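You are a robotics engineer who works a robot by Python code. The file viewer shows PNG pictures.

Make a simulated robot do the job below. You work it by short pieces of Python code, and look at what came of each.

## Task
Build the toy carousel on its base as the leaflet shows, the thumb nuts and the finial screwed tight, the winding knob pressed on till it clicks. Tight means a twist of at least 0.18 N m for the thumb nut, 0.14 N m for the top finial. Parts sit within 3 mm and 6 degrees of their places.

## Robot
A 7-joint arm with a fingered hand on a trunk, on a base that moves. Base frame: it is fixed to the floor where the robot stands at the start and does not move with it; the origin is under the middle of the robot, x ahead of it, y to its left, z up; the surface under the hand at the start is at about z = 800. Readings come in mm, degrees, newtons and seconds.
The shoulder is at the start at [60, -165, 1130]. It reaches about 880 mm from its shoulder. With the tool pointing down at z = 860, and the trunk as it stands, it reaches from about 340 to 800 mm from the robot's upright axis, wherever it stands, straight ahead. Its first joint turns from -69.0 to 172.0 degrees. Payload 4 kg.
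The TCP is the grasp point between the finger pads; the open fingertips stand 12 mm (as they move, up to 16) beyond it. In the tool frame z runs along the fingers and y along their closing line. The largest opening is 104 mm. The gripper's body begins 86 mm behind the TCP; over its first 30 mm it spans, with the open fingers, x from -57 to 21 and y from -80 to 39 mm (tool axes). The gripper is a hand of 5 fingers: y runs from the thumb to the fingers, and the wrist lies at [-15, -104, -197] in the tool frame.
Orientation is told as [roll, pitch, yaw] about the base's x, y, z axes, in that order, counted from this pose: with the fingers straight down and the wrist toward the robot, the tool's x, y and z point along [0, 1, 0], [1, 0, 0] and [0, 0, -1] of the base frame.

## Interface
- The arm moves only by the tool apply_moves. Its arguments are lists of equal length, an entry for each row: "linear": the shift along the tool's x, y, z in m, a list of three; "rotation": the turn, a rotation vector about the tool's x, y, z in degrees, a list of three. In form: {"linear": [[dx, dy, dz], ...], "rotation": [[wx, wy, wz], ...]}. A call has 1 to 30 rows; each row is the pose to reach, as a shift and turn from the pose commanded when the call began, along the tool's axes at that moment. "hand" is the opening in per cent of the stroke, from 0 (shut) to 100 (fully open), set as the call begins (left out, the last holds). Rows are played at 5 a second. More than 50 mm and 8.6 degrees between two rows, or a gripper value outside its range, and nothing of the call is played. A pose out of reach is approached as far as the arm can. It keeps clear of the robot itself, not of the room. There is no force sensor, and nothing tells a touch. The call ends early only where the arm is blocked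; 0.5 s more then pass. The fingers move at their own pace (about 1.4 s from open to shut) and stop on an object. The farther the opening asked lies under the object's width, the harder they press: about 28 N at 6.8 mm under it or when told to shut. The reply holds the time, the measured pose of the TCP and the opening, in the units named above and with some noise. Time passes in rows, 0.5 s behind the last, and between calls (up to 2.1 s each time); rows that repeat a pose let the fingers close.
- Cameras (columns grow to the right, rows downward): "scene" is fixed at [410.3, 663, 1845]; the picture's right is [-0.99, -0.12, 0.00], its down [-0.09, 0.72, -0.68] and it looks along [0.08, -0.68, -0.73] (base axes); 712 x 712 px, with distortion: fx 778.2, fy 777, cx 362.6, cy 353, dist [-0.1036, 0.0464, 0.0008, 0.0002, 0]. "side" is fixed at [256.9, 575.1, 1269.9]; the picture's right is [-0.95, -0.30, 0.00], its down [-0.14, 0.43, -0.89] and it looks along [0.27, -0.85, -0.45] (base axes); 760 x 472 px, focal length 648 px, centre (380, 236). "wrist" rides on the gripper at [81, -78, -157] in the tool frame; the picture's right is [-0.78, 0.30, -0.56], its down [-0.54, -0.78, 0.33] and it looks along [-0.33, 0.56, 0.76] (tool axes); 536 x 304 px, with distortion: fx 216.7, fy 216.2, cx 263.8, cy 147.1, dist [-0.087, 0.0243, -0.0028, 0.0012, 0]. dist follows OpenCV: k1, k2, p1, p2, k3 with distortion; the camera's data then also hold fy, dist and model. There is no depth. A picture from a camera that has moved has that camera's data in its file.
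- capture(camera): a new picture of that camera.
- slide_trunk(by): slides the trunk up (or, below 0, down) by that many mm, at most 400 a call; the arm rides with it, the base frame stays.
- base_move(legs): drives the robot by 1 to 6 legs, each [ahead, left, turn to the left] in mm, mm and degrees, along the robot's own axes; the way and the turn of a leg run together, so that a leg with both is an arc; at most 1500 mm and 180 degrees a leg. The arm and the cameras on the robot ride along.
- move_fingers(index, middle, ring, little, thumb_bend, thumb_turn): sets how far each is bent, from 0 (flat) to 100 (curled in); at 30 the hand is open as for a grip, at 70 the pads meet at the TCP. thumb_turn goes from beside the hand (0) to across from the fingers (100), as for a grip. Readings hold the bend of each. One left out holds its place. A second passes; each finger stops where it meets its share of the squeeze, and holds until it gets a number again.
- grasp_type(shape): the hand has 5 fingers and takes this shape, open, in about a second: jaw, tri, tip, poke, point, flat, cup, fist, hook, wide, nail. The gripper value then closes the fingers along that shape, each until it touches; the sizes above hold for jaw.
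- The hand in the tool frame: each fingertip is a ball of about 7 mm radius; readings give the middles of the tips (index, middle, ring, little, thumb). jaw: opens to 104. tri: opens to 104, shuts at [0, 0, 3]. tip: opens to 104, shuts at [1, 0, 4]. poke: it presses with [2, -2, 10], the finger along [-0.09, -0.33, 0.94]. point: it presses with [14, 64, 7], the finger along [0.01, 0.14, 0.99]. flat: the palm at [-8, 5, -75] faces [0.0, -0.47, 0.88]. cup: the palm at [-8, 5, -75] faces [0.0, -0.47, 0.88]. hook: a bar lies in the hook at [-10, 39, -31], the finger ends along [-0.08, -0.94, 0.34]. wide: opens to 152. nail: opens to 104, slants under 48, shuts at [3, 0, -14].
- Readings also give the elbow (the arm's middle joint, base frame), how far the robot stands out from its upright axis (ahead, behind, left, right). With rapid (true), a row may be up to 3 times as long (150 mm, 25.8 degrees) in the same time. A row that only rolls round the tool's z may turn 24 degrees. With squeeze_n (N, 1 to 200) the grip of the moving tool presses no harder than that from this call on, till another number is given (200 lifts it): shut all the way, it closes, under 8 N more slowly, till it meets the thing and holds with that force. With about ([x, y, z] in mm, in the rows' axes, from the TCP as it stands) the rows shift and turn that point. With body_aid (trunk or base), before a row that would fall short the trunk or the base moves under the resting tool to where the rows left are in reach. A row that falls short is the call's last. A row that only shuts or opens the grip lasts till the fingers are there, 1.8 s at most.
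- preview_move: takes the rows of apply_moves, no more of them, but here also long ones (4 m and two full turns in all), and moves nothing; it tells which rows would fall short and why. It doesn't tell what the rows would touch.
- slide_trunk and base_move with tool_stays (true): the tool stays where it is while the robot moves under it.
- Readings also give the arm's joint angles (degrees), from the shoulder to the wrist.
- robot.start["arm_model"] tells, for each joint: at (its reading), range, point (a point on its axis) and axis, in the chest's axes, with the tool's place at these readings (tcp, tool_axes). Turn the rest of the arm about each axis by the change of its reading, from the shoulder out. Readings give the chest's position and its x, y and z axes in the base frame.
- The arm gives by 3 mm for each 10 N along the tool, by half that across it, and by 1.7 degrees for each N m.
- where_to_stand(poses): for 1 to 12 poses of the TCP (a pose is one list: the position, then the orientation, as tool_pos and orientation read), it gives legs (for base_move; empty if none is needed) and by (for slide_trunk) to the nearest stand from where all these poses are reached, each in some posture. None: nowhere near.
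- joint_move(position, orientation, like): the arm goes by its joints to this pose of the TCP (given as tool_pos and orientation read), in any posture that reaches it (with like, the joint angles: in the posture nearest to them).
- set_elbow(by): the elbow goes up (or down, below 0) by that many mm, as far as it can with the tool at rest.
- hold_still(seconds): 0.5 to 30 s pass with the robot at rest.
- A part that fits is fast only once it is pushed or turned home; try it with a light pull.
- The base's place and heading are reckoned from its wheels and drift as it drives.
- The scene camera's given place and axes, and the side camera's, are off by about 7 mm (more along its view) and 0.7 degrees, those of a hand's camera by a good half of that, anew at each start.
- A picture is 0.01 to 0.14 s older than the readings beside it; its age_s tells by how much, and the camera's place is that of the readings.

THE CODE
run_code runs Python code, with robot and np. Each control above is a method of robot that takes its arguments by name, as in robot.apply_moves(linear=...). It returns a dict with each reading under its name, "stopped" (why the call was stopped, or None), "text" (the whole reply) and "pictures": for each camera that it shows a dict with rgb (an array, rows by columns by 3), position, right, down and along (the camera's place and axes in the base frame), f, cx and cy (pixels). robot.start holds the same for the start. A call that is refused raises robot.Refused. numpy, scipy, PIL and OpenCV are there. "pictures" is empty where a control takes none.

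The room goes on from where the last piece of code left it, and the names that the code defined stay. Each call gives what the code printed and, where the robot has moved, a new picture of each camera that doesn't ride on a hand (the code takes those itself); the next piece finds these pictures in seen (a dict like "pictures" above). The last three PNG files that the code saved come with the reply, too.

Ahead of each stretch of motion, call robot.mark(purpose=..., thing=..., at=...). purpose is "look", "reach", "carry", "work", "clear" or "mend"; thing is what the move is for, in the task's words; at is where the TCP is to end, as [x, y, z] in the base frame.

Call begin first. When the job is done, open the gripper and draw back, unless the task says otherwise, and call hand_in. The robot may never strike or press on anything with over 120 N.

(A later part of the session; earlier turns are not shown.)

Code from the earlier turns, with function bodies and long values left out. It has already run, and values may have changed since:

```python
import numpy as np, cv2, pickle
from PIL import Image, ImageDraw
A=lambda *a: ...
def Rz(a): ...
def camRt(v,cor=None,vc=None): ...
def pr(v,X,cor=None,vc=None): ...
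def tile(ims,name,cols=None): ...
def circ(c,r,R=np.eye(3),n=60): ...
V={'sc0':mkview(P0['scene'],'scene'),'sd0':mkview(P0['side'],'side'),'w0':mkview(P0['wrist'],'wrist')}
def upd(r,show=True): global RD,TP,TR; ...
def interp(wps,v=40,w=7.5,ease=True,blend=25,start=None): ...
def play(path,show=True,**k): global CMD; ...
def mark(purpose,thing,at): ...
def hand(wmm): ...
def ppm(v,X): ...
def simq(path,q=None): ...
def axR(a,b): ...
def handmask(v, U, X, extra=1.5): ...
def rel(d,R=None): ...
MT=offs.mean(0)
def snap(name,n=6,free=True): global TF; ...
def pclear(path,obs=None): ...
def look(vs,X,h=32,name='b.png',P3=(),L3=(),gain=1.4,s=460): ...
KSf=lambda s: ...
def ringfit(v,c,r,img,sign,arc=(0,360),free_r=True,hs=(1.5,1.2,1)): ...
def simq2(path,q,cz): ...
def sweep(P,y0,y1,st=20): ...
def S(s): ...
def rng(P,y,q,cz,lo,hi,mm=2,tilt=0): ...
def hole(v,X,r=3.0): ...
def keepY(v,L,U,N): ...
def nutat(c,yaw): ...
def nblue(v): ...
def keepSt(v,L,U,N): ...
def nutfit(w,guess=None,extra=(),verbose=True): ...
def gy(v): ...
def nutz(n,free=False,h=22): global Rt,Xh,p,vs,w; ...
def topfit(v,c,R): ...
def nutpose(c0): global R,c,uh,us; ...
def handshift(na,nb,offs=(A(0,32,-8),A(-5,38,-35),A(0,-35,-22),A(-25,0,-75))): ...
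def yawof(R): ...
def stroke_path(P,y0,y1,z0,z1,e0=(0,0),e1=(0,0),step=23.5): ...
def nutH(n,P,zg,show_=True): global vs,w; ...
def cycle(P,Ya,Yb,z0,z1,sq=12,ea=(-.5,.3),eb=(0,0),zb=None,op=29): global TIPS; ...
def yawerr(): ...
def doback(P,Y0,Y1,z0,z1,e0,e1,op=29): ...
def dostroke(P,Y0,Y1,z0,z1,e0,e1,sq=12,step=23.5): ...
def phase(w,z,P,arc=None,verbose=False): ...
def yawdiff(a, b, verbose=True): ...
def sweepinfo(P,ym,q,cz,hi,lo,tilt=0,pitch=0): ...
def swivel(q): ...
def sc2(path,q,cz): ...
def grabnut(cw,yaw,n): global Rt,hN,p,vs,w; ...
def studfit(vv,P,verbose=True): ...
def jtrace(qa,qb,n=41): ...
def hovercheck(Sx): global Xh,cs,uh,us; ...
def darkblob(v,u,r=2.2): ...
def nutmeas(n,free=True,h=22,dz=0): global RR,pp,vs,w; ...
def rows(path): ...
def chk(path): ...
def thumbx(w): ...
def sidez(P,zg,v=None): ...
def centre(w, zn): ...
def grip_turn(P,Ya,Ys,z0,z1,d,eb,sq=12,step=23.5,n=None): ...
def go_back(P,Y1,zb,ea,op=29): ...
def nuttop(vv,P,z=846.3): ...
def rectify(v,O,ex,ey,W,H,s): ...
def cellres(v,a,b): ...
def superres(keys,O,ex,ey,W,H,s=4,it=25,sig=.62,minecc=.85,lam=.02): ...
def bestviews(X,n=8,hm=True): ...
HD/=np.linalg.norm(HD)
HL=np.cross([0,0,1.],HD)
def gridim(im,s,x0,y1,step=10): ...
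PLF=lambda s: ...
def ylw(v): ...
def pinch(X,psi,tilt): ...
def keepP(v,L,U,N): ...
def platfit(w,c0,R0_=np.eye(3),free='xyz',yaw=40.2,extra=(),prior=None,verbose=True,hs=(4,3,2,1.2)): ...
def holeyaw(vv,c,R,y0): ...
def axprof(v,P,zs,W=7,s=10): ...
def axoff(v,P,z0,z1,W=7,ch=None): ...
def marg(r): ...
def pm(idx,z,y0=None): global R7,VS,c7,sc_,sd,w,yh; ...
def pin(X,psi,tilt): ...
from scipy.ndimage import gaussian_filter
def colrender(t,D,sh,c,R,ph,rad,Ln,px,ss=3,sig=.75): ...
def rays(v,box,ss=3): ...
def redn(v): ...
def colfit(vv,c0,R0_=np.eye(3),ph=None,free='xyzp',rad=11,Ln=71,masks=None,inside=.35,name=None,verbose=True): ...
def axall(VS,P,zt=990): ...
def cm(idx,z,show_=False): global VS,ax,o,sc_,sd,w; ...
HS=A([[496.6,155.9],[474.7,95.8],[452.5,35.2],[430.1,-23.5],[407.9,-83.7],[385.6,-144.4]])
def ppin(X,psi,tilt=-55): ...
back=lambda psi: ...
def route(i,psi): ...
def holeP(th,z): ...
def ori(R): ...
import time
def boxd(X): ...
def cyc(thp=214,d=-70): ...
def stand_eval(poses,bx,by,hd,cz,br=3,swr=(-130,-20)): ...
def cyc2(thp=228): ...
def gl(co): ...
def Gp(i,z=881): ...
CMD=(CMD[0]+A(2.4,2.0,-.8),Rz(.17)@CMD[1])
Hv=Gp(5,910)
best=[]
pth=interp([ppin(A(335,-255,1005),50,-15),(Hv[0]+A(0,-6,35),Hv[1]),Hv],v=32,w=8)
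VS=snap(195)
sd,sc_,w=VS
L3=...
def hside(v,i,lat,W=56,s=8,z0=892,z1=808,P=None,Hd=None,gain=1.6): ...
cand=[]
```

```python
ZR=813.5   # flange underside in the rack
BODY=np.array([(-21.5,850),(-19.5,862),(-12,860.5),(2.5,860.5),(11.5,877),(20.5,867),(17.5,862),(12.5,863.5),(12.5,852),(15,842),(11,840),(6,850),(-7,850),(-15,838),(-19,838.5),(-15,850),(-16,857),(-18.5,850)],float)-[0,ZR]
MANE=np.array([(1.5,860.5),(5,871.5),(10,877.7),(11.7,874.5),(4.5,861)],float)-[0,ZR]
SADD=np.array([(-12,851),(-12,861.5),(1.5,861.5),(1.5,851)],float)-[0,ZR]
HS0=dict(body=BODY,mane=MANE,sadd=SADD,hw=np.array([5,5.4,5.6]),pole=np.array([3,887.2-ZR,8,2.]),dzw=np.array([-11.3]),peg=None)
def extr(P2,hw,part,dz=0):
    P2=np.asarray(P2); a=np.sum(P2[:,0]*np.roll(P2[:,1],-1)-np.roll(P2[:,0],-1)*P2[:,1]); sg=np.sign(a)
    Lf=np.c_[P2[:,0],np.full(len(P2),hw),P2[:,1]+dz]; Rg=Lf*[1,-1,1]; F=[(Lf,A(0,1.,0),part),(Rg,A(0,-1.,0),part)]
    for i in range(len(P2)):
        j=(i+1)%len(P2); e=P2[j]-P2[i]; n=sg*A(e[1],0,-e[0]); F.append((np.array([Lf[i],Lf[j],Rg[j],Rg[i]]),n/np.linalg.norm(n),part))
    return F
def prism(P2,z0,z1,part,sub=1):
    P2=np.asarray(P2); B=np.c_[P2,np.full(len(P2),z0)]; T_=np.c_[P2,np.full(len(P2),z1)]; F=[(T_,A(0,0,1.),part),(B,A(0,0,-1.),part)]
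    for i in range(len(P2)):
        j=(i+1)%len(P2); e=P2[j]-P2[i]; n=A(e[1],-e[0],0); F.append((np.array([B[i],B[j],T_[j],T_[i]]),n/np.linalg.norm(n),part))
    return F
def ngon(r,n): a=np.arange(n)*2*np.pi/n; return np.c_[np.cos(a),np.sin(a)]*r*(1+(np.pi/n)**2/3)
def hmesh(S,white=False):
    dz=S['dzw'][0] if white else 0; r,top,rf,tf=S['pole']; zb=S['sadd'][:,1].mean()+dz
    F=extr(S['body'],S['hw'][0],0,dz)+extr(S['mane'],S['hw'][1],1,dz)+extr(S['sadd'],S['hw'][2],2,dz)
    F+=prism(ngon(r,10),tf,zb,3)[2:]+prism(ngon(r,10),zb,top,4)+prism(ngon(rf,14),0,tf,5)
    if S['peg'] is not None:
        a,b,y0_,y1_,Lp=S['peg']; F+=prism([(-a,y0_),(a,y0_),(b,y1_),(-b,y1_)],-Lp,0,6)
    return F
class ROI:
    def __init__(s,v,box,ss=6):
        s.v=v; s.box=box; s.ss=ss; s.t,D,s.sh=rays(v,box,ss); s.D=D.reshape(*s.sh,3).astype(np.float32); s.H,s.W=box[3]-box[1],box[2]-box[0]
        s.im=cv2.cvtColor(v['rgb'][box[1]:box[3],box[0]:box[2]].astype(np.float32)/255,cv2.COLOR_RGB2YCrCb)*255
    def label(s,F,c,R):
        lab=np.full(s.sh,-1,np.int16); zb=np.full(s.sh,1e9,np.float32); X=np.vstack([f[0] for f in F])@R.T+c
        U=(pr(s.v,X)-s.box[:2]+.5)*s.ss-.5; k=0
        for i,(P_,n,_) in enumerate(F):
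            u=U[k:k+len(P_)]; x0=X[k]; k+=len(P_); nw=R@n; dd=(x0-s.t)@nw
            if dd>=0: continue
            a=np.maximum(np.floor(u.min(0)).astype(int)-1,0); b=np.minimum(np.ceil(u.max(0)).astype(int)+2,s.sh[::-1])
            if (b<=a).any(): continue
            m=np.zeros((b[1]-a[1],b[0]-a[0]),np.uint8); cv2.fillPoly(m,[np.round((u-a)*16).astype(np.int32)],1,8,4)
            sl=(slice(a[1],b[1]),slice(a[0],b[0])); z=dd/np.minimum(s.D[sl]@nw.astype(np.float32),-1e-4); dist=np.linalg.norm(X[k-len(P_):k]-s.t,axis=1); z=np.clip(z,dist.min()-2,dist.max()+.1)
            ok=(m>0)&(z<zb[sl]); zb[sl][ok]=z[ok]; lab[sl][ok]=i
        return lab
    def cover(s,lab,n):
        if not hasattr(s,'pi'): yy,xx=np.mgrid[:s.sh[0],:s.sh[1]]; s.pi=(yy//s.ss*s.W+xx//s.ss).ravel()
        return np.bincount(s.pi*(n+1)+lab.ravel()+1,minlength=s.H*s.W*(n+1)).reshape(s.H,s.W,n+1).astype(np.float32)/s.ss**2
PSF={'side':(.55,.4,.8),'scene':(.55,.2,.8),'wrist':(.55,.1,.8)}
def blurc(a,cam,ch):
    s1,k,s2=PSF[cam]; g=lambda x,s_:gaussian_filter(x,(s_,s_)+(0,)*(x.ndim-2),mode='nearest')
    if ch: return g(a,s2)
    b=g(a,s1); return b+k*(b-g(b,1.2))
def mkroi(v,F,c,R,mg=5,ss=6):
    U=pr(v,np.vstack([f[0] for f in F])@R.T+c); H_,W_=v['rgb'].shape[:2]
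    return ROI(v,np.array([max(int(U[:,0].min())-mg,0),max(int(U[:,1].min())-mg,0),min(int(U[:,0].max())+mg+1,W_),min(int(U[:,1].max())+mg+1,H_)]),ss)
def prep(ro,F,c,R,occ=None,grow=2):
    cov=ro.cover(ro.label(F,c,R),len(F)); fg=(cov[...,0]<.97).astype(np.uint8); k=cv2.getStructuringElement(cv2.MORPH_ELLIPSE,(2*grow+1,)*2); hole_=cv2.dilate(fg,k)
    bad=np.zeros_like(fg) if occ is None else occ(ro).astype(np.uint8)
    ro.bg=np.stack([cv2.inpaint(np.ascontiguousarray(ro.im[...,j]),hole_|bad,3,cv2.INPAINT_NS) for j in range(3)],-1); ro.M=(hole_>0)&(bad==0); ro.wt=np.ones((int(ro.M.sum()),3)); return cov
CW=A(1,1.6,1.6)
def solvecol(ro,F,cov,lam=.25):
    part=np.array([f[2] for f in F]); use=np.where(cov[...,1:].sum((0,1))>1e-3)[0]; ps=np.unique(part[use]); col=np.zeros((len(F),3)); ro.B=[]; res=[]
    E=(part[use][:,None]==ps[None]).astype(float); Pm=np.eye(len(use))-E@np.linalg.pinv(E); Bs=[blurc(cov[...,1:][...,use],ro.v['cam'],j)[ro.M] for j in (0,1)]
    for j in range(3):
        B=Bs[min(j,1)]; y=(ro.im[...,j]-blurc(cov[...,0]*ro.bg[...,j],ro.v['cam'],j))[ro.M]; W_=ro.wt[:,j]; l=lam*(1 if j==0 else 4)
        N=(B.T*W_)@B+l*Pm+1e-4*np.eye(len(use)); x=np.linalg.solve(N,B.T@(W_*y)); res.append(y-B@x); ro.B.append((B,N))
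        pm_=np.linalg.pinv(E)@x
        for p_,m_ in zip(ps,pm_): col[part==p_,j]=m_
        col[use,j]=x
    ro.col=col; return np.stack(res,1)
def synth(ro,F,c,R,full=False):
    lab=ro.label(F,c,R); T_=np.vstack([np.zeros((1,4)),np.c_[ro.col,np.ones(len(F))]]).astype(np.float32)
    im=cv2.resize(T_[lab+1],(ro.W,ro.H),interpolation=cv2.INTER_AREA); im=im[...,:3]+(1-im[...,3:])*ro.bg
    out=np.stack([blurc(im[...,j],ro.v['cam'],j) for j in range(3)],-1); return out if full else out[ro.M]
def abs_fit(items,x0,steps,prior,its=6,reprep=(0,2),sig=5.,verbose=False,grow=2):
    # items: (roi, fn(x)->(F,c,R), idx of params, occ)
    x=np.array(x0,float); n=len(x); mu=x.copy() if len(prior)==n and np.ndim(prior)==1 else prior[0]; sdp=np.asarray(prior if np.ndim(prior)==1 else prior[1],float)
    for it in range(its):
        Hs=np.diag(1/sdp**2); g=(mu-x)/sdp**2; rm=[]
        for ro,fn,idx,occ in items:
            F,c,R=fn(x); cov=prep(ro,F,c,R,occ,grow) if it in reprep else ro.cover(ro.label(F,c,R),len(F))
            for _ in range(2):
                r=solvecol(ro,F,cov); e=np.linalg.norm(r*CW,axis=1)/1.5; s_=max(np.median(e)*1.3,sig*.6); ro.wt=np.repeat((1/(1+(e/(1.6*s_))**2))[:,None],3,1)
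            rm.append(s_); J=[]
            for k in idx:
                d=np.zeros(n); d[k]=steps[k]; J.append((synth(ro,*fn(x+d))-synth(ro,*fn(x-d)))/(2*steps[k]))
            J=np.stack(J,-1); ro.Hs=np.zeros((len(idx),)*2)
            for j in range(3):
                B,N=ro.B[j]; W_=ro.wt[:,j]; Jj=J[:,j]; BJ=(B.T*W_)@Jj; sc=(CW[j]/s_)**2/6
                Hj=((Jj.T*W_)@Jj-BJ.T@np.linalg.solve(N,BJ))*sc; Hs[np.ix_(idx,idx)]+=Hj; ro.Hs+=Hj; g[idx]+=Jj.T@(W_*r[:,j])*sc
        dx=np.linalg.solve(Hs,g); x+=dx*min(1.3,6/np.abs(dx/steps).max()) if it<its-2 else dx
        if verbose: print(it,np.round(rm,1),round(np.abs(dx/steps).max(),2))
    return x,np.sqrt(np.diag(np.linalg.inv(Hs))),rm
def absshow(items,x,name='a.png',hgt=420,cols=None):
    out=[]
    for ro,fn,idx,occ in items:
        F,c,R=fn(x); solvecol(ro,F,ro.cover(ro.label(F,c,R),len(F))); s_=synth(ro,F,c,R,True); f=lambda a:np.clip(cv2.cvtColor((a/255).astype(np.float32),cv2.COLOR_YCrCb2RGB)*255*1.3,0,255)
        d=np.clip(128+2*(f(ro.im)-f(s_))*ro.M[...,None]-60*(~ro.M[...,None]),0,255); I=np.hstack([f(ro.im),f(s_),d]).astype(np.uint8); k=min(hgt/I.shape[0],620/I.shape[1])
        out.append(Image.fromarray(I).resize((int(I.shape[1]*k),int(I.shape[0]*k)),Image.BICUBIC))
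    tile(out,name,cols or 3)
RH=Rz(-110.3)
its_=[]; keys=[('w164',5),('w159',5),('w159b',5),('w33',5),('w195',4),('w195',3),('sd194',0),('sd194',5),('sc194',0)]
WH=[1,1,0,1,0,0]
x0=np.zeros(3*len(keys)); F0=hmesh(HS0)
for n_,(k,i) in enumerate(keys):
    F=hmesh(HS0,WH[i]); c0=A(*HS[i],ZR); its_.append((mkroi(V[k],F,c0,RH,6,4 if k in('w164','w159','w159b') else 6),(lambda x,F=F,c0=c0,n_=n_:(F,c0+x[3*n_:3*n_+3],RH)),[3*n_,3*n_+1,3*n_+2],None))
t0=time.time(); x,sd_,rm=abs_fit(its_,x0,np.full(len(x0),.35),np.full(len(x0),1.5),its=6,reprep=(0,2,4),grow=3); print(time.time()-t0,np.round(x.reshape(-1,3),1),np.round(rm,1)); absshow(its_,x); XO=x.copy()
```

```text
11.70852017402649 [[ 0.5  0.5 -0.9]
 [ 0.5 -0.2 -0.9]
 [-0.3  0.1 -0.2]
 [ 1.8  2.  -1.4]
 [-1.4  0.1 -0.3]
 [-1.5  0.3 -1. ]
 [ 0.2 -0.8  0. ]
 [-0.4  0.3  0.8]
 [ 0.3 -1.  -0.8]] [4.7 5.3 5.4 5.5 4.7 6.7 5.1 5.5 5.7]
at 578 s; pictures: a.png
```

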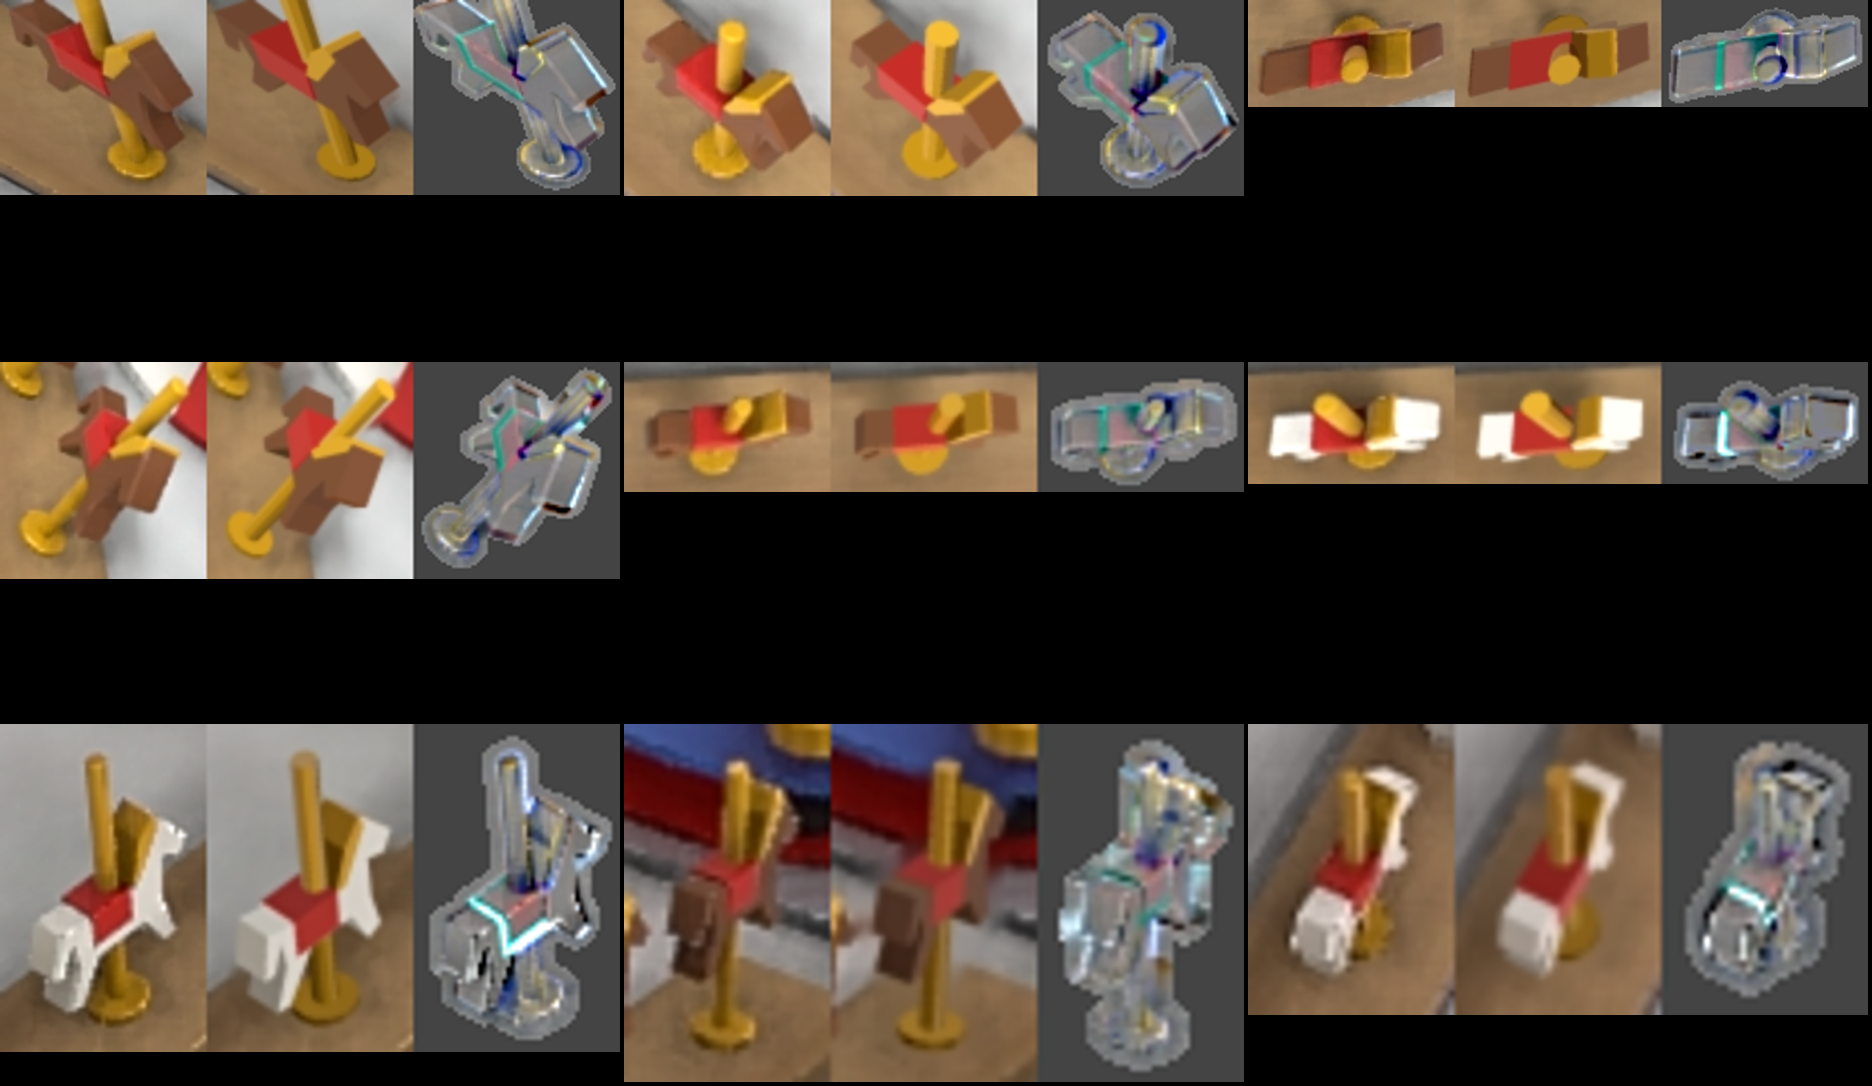

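```python
KEYS=('body','mane','sadd','hw','pole','dzw')
def packS(S): return np.concatenate([np.ravel(S[k]) for k in KEYS])
def unpackS(x,peg=None):
    S={'peg':peg}; i=0
    for k in KEYS: n=HS0[k].size; S[k]=x[i:i+n].reshape(HS0[k].shape); i+=n
    return S
s0=packS(HS0); NS=len(s0)
S1=unpackS(s0.copy()); S1['sadd'][:,0]=[-11,-11,2.3,2.3]; S1['sadd'][[0,3],1]+=1; S1['pole'][0]=2.7; S1['pole'][2]=7.7
keys2=keys+[('sd194',1),('sd194',2),('sc194',2),('sd194',3)]
xs_=np.r_[packS(S1),XO,np.zeros(12),0.]
def mkitem(n_,k,i):
    c0=A(*HS[i],ZR); j=NS+3*n_
    fn=lambda x:(hmesh(unpackS(x),WH[i]),c0+x[j:j+3],Rz(-110.3+x[-1]))
    return (mkroi(V[k],*fn(xs_),5,4 if k in('w164','w159','w159b') else 6),fn,list(range(NS if WH[i] else NS-1))+[j,j+1,j+2,len(xs_)-1],None)
its2=[mkitem(n_,k,i) for n_,(k,i) in enumerate(keys2)]
st_=np.r_[np.full(NS,.35),np.full(3*len(keys2),.35),1.]; pri=(np.r_[packS(S1),np.zeros(3*len(keys2)+1)],np.r_[np.full(NS,1.2),np.full(3*len(keys2),1.5),2])
t0=time.time(); xs_,sd_,rm=abs_fit(its2,xs_,st_,pri,its=1,reprep=(0,),grow=3); print(time.time()-t0,np.round(rm,1))
```

```text
43.148592710494995 [4.6 5.  4.9 5.6 4.2 6.6 4.8 5.6 5.7 5.7 4.6 5.  4.5]
at 578 s; pictures: none, as the robot has not moved
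```

```python
def tunepsf(items,x):
    from scipy.optimize import minimize
    for cam in ('side','scene','wrist'):
        it_=[(ro,fn(x)) for ro,fn,_,_ in items if ro.v['cam']==cam]; cv_=[ro.cover(ro.label(*m),len(m[0])) for ro,m in it_]
        def f(p):
            PSF[cam]=(abs(p[0]),p[1],abs(p[2])); return sum(np.log1p((solvecol(ro,m[0],c_)*CW/8)**2).sum() for (ro,m),c_ in zip(it_,cv_))
        r=minimize(f,PSF[cam],method='Nelder-Mead',options=dict(maxfev=45,initial_simplex=A(PSF[cam])+np.vstack([np.zeros(3),np.diag([.15,.4,.2])]))); f(r.x); print(cam,np.round(PSF[cam],2))
t0=time.time(); xs_,sd_,rm=abs_fit(its2,xs_,st_,pri,its=2,reprep=(0,),grow=2); tunepsf(its2,xs_); print(time.time()-t0,np.round(rm,1))
```

```text
side [0.53 0.45 1.04]
scene [0.51 0.66 1.1 ]
wrist [0.74 0.41 1.19]
102.92927432060242 [3.5 4.3 4.5 4.3 3.8 5.8 4.5 4.6 5.3 5.2 4.1 4.  4.2]
at 578 s; pictures: none, as the robot has not moved
```

```python
xs_,sd_,rm=abs_fit(its2,xs_,st_,pri,its=2,reprep=(0,),grow=2); print(np.round(rm,1))
HSH=unpackS(xs_[:NS].copy())
for k in KEYS: print(k,np.round(HSH[k],1).tolist())
print(np.round(xs_[NS:-1].reshape(-1,3),1).tolist(),xs_[-1]); absshow(its2[:9],xs_)
```

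```text
[3.  3.4 4.2 3.4 3.3 4.8 4.  4.1 4.5 4.7 3.8 3.9 3.9]
body [[-21.5, 36.8], [-19.2, 48.4], [-12.2, 47.8], [3.8, 47.5], [12.2, 63.8], [21.5, 51.5], [19.3, 47.4], [13.5, 50.2], [12.5, 37.6], [16.2, 26.2], [12.5, 25.1], [6.3, 35.2], [-8.5, 35.0], [-14.3, 24.3], [-18.6, 25.1], [-14.3, 35.3], [-16.0, 44.4], [-19.5, 36.5]]
mane [[3.0, 48.1], [6.2, 59.2], [11.0, 64.6], [13.0, 61.7], [5.8, 49.2]]
sadd [[-9.6, 39.4], [-10.2, 48.8], [2.2, 48.8], [2.4, 39.5]]
hw [4.5, 5.1, 5.2]
pole [2.5, 73.4, 7.7, 2.0]
dzw [-11.8]
[[0.5, 1.1, -0.7], [0.3, 0.3, -0.1], [-0.2, 0.7, -0.3], [1.4, 2.2, -0.6], [-1.4, 0.7, -0.8], [-1.5, 0.8, -0.1], [0.1, -0.1, 0.5], [-0.0, -0.2, 0.5], [0.4, -1.1, -1.8], [-0.1, -0.2, 0.3], [0.1, -0.3, -0.3], [-0.2, 0.1, -0.2], [-0.2, -0.3, 0.6]] 0.12358206987720163
at 578 s; pictures: a.png
```

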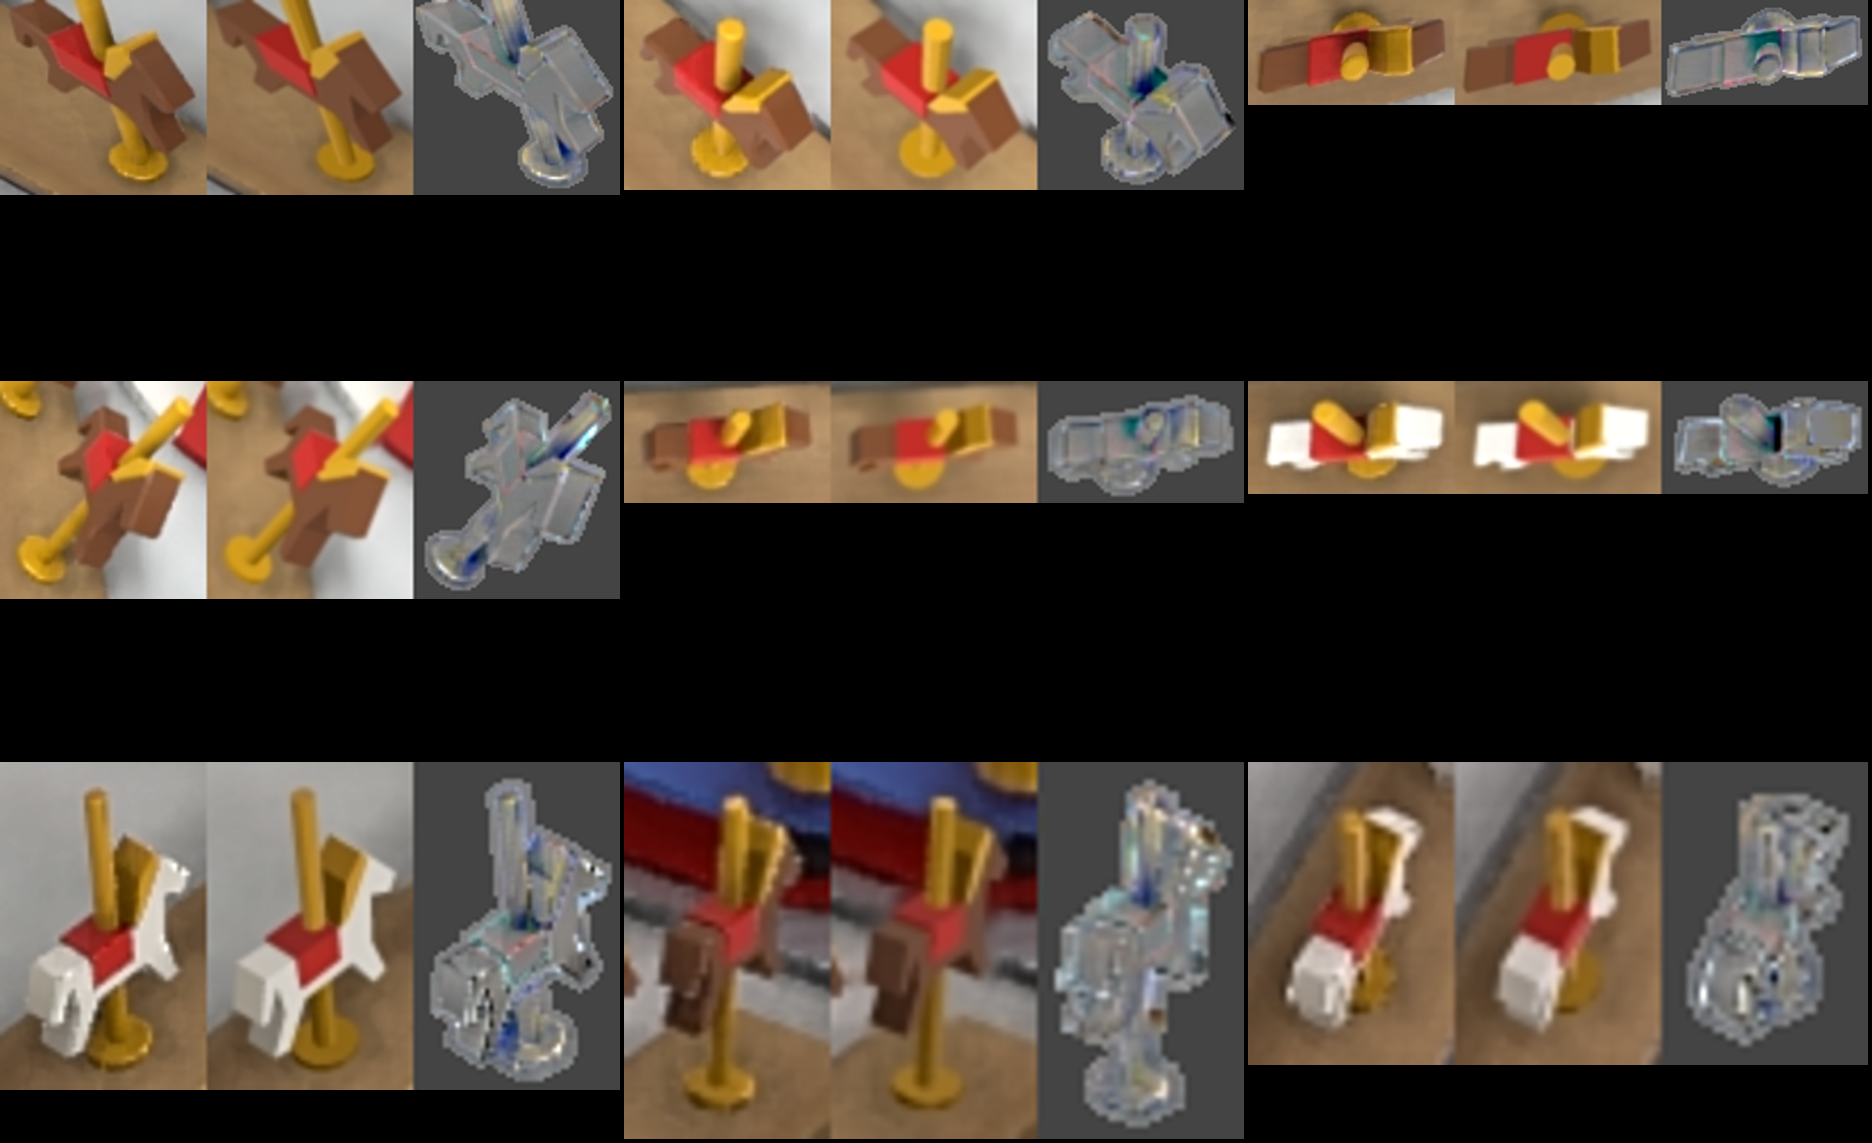

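```python
HSH['sadd'][[2,3],0]=[3.0,2.6]; HF={0:hmesh(HSH,0),1:hmesh(HSH,1)}
def occH(extra=None):
    def f(ro):
        v=ro.v; b=ro.box; yy,xx=np.mgrid[b[1]:b[3],b[0]:b[2]]; im=ro.im; M=np.zeros(xx.shape,bool)
        grey=(np.hypot(im[...,1]-127.5,im[...,2]-127.5)<7)
        if 'T' in v:
            near=np.zeros(xx.shape,bool)
            for k,dr in ((0,A(5,22,-24)),(4,A(0,-22,-28))):
                for s_ in np.linspace(0,2,9):
                    X=v['T'][0]+v['T'][1]@(v['tips'][k]+s_*dr); u=pr(v,X); d=np.hypot(xx-u[0],yy-u[1]); pp=ppm(v,X)
                    near|=d<(13+5*s_)*pp+1
                    if s_==0: M|=d<7.5*pp+1.2
            M|=cv2.dilate((near&grey&(im[...,0]<135)).astype(np.uint8),np.ones((3,3))).astype(bool)
        M|=cv2.dilate(cv2.erode((grey&(im[...,0]<55)).astype(np.uint8),np.ones((3,3))),np.ones((5,5))).astype(bool)
        return M if extra is None else M|extra(ro,xx,yy)
    return f
def hpose(x,c0,R0_): return c0+x[:3],axR(-x[4],x[3])@Rz(x[5])@R0_
def horsefit(vv,c0,R0_,wh,prior=(2,2,2,2,2,4),its=6,name=None,woff=None,occ=None,grow=3,verbose=True):
    F=HF[wh]; n=6+(3 if woff is not None else 0); items=[]; piv=A(0,0,40)
    def pose(x): R=axR(-x[4],x[3])@Rz(x[5])@R0_; return c0+R0_@piv+x[:3]-R@piv,R
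    for v in vv:
        ww=woff is not None and v['cam']=='wrist'
        fn=(lambda x:(F,pose(x)[0]+x[6:9],pose(x)[1])) if ww else (lambda x:(F,*pose(x)))
        items.append((mkroi(v,F,c0,R0_,7),fn,[k for k in range(9 if ww else 6) if k>5 or prior[k]>0],occ or occH()))
    sp=np.r_[np.maximum(prior,1e-3),woff if woff is not None else []]; stp=np.r_[.35,.35,.35,.7,.7,1.5,.35,.35,.35][:n]
    x,sd_,rm=abs_fit(items,np.zeros(n),stp,(np.zeros(n),sp),its=its,reprep=(0,2,4) if its>5 else (0,2),grow=grow); c,R=pose(x)
    if verbose: print('horse',np.round(c,2),'lean',np.round(np.degrees(R[:2,2]),2),'yaw',round(np.degrees(np.arctan2(R[1,0],R[0,0])),1),'sd',np.round(sd_[:6],2),'' if n==6 else 'woff %s'%np.round(x[6:],2),np.round(rm,1))
    if name: absshow(items,x,name)
    return c,R,x
t0=time.time(); c_,R_,x=horsefit(VS,A(*HS[5],ZR),RH,0,prior=(1,1,1,.3,.3,1),woff=(2,2,.6),name='a.png'); print(time.time()-t0)
print('fused-CMD',w['T'][0]-CMD[0],'reading-CMD',w['raw'][0][0]-CMD[0],'cam-CMD',w['raw'][1][0]-w['T'][1]@MT-CMD[0],'true-CMD',w['T'][0]-x[6:]-CMD[0]); print(w['tips'][[0,4]])
```

```text
horse [ 385.38 -143.35  814.49] lean [ 0.1  -0.12] yaw -110.0 sd [0.03 0.1  0.08 0.09 0.11 0.14] woff [-1.1   0.21 -1.61] [5.4 5.2 3.7]
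6.288696050643921
fused-CMD [ 0.92 -0.37 -0.16] reading-CMD [ 1.66 -0.97 -0.19] cam-CMD [ 2.52 -0.71 -0.52] true-CMD [ 2.02 -0.58  1.46]
[[ -0.5  21.1   4.3]
 [  0.5 -22.3   3.2]]
at 578 s; pictures: a.png
```

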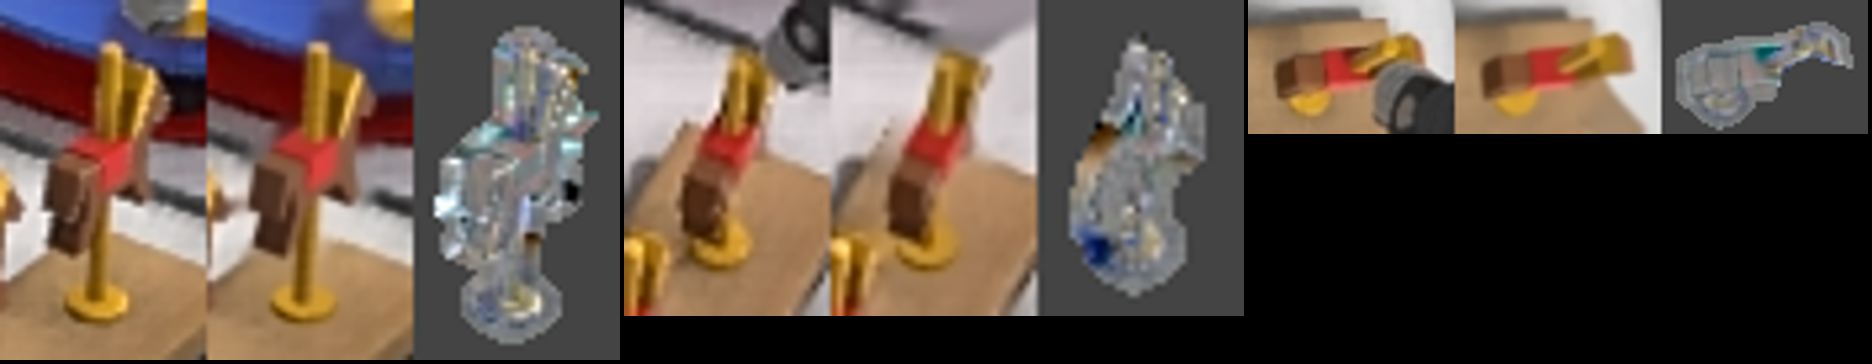

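```python
DL=65; TH=10; PSI0=-110.3+DL
X=A(384.3,-143.15,886.3-5.2)-(w['T'][0]-CMD[0])
G=ppin(X,PSI0,TH); pth=interp([(G[0]+A(0,0,14),G[1]),G],v=10,w=3); chk(pth); play(pth)
VS=snap(196); sd,sc_,w=VS
c_,R_,x=horsefit([w],A(384.3,-143.15,812.9),RH,0,prior=(1.5,1.5,.6,0,0,0),name='a.png')
def tipsrel(w,c_,R_):
    T=w['T']; top=c_+R_@A(0,0,HSH['pole'][1]); return np.round(T[1].T@(top-T[0]),1)
def polein(w,c_,R_,zt=3.7):
    T=w['T']; a=T[1].T@(c_-T[0]); d=T[1].T@R_[:,2]; s_=(zt-a[2])/d[2]; return np.round((a+s_*d)[:2],2),round(HSH['pole'][1]-s_,1)
print(polein(w,c_,R_),w['tips'][[0,4]].tolist())
look(VS,A(*HS[5],870),h=45,s=600)
```

```text
t 579.2 pos [ 383.6 -145.2  884.4] ori [  9.7   0.2 -45.4] err [ 0.67 -1.26 -0.41] [-0.07  0.35 -0.1 ] w 28.8 cz 1397.4 q [  51   50 -111  116    6  -83  144] 
horse [ 384.74 -143.32  812.06] lean [0. 0.] yaw -110.3 sd [0.04 0.1  0.19 0.   0.   0.  ]  [4.]
(array([1.12, 0.01]), np.float64(4.1)) [[-0.5, 21.1, 4.3], [0.5, -22.3, 3.2]]
at 579 s; pictures: scene, side, a.png, b.png
```

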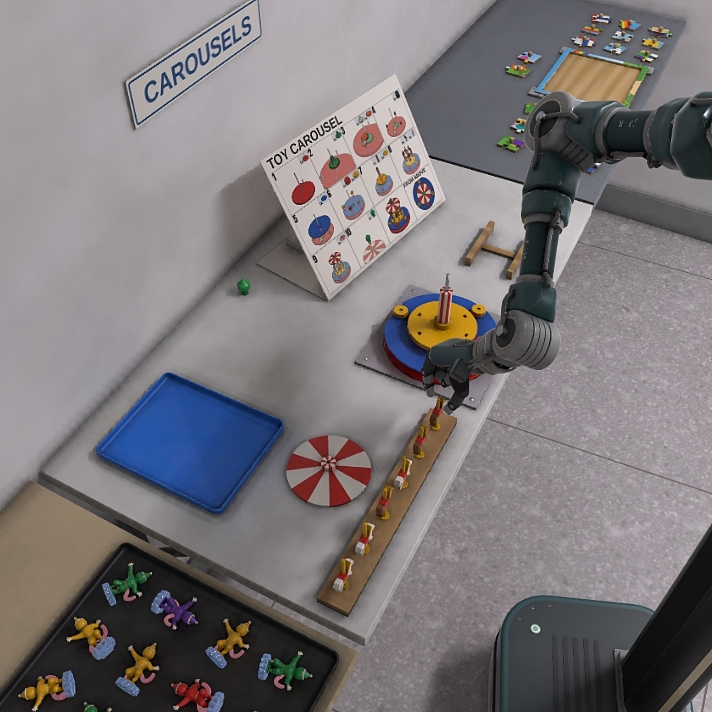

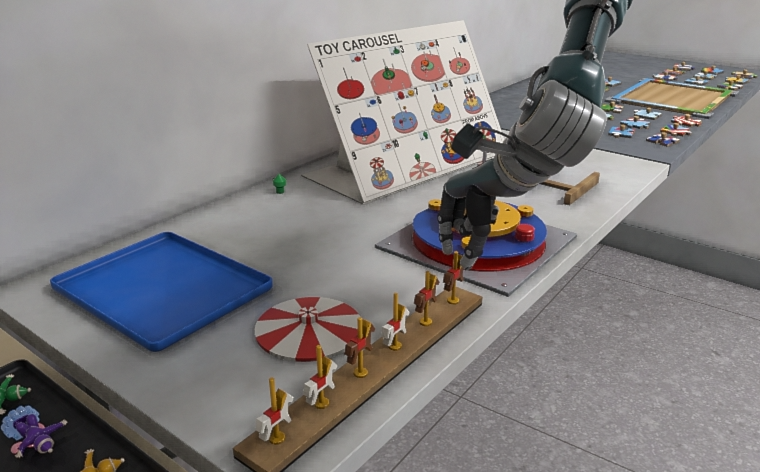

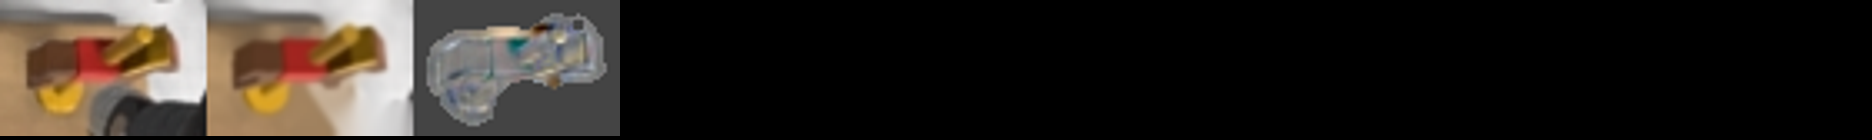

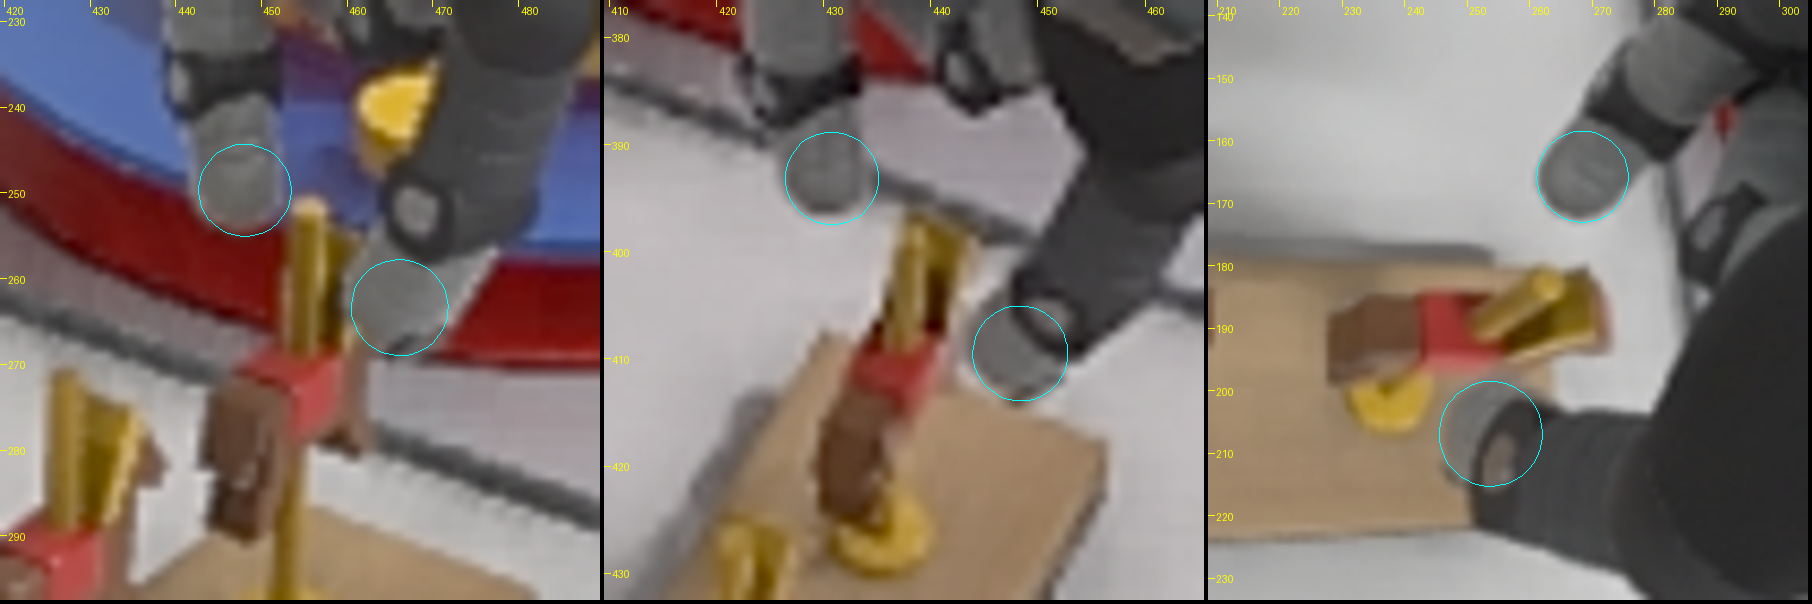

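```python
play([rel((.1,.1,-.7))],hand=0,squeeze_n=6); print(A(RD['fingertips'])[[0,4]].tolist())
VS=snap(197); sd,sc_,w=VS
c_,R_,x=horsefit(VS,A(385.4,-143.35,814.3),RH,0,prior=(2,2,1,3,3,4),woff=(1.2,1.2,1.5),name='a.png')
print(polein(w,c_+x[6:],R_))
look(VS,A(*HS[5],860),h=55,s=600)
```

```text
t 580.9 pos [ 383.4 -145.3  884.1] ori [  9.7   0.2 -45.4] err [ 0.37 -1.46 -0.01] [-0.07  0.35 -0.1 ] w 0.0 cz 1397.4 q [  51   50 -111  116    6  -83  144] 
[[3.5, 0.0, 3.3], [-1.4, -9.2, 2.1]]
horse [ 385.3  -144.16  814.21] lean [-0.75  3.28] yaw -105.9 sd [0.05 0.13 0.11 0.11 0.15 0.22] woff [-0.34  1.26 -2.54] [5.7 4.2 3.8]
(array([ 3.79, -3.6 ]), np.float64(3.7))
at 581 s; pictures: scene, side, a.png, b.png
```

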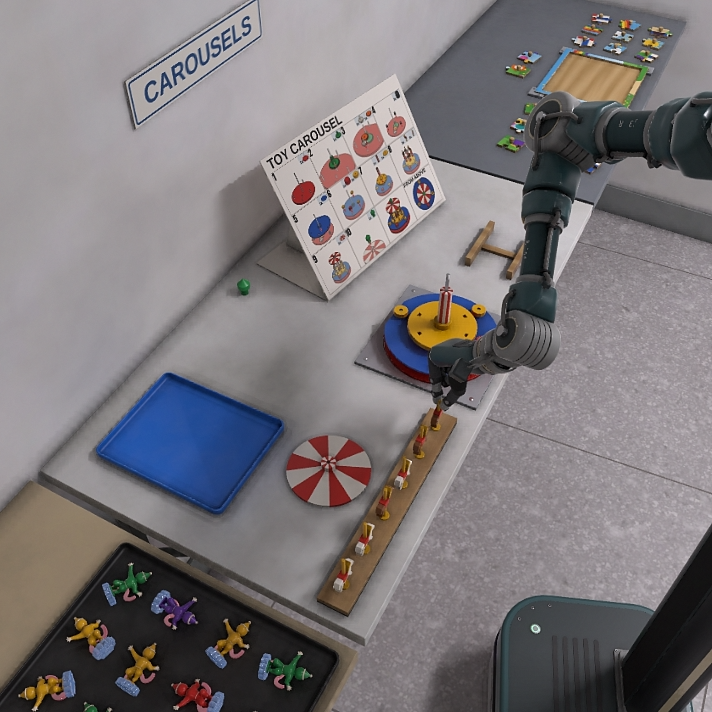

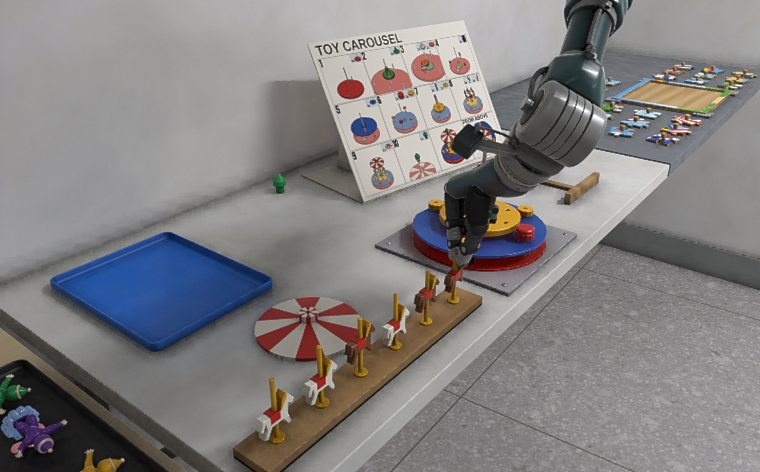

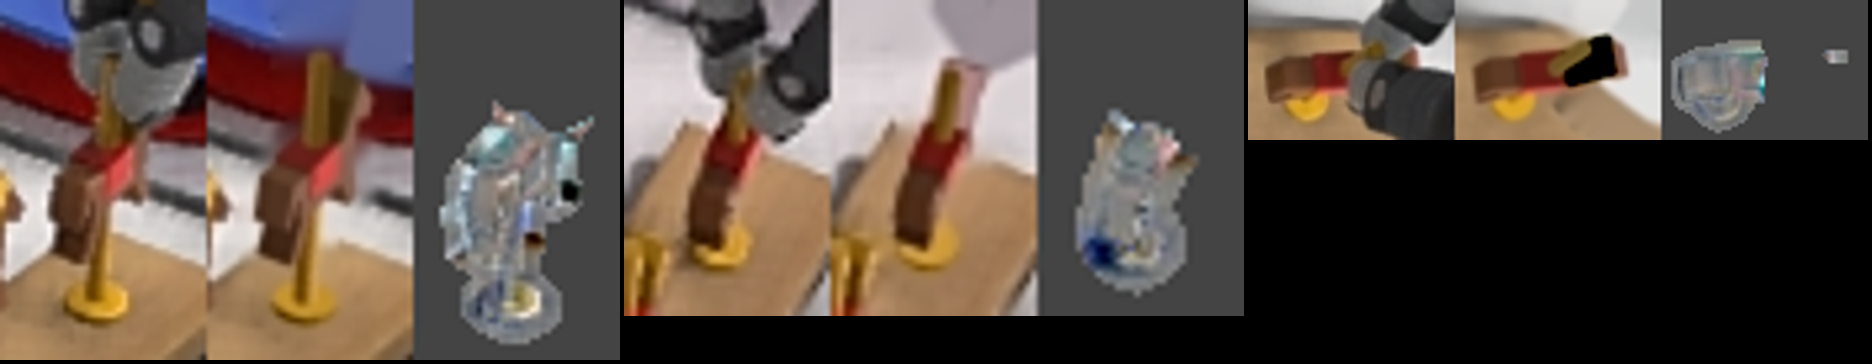

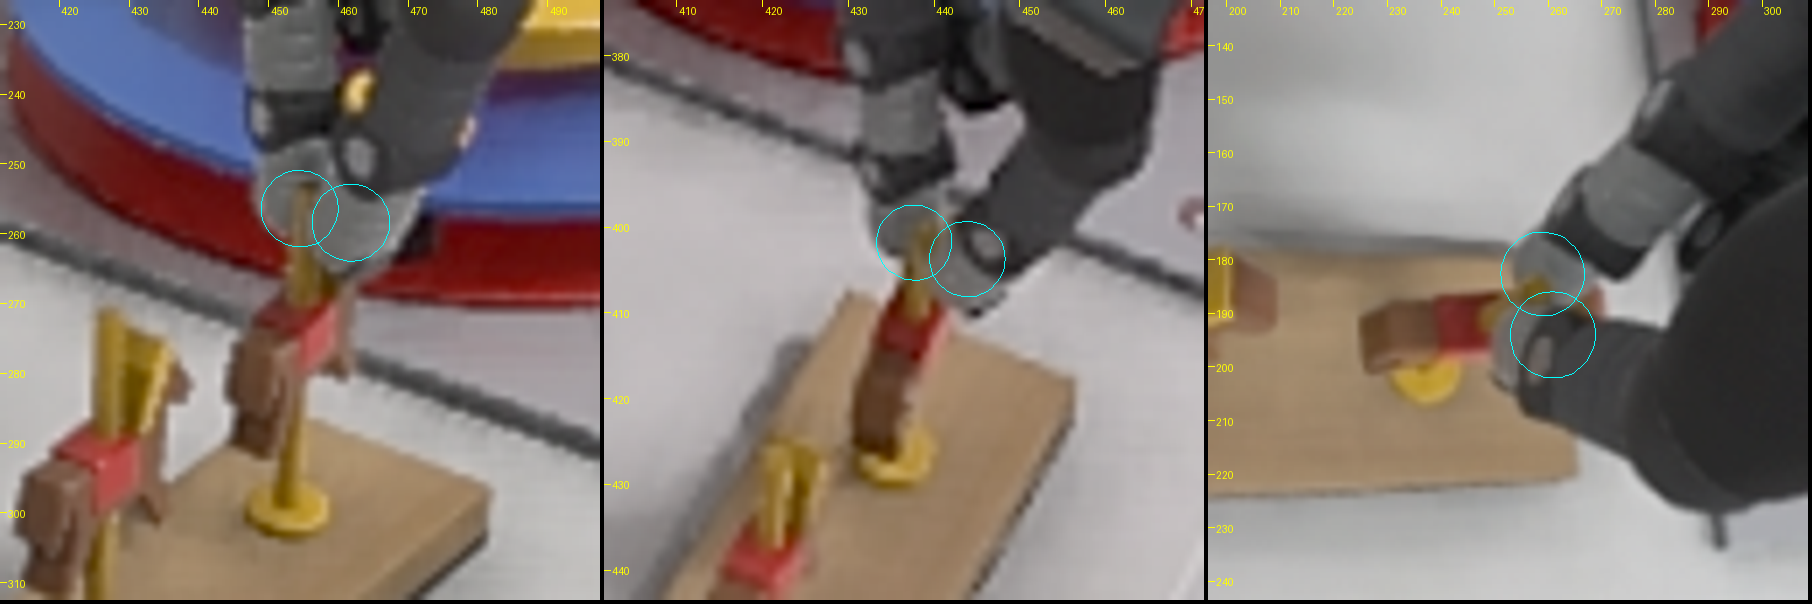

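```python
mark('carry','horse',holeP(214.3,922))
ax_=R_[:,2]; p0=CMD[0].copy()
play([(p0+ax_*s_,CMD[1]) for s_ in (2,6,12,20,27)]); print(A(RD['fingertips'])[[0,4]].tolist())
VS=snap(198); sd,sc_,w=VS
c1,R1,x=horsefit(VS,c_+27*ax_,R_,0,prior=(3,3,1.5,4,4,6),woff=(1.2,1.2,1.5),name='a.png',its=7)
print(polein(w,c1+x[6:],R1))
look(VS,c1+A(0,0,25),h=60,s=600)
```

```text
t 582.4 pos [ 384.6 -143.2  912.4] ori [  9.7   0.2 -45.4] err [ 1.92 -0.91  1.33] [-0.07  0.35 -0.1 ] w 0.0 cz 1397.4 q [  53   52 -109  120    8  -85  142] 
[[2.4, 0.4, 2.5], [-1.1, -5.3, 3.6]]
horse [ 382.18 -143.84  842.17] lean [0.35 5.51] yaw -105.8 sd [0.12 0.33 0.28 0.35 0.46 0.53] woff [ 0.02 -0.9   1.63] [15.2  9.7  9.9]
(array([ 1.69, -3.6 ]), np.float64(8.6))
at 584 s; pictures: scene, side, a.png, b.png
```

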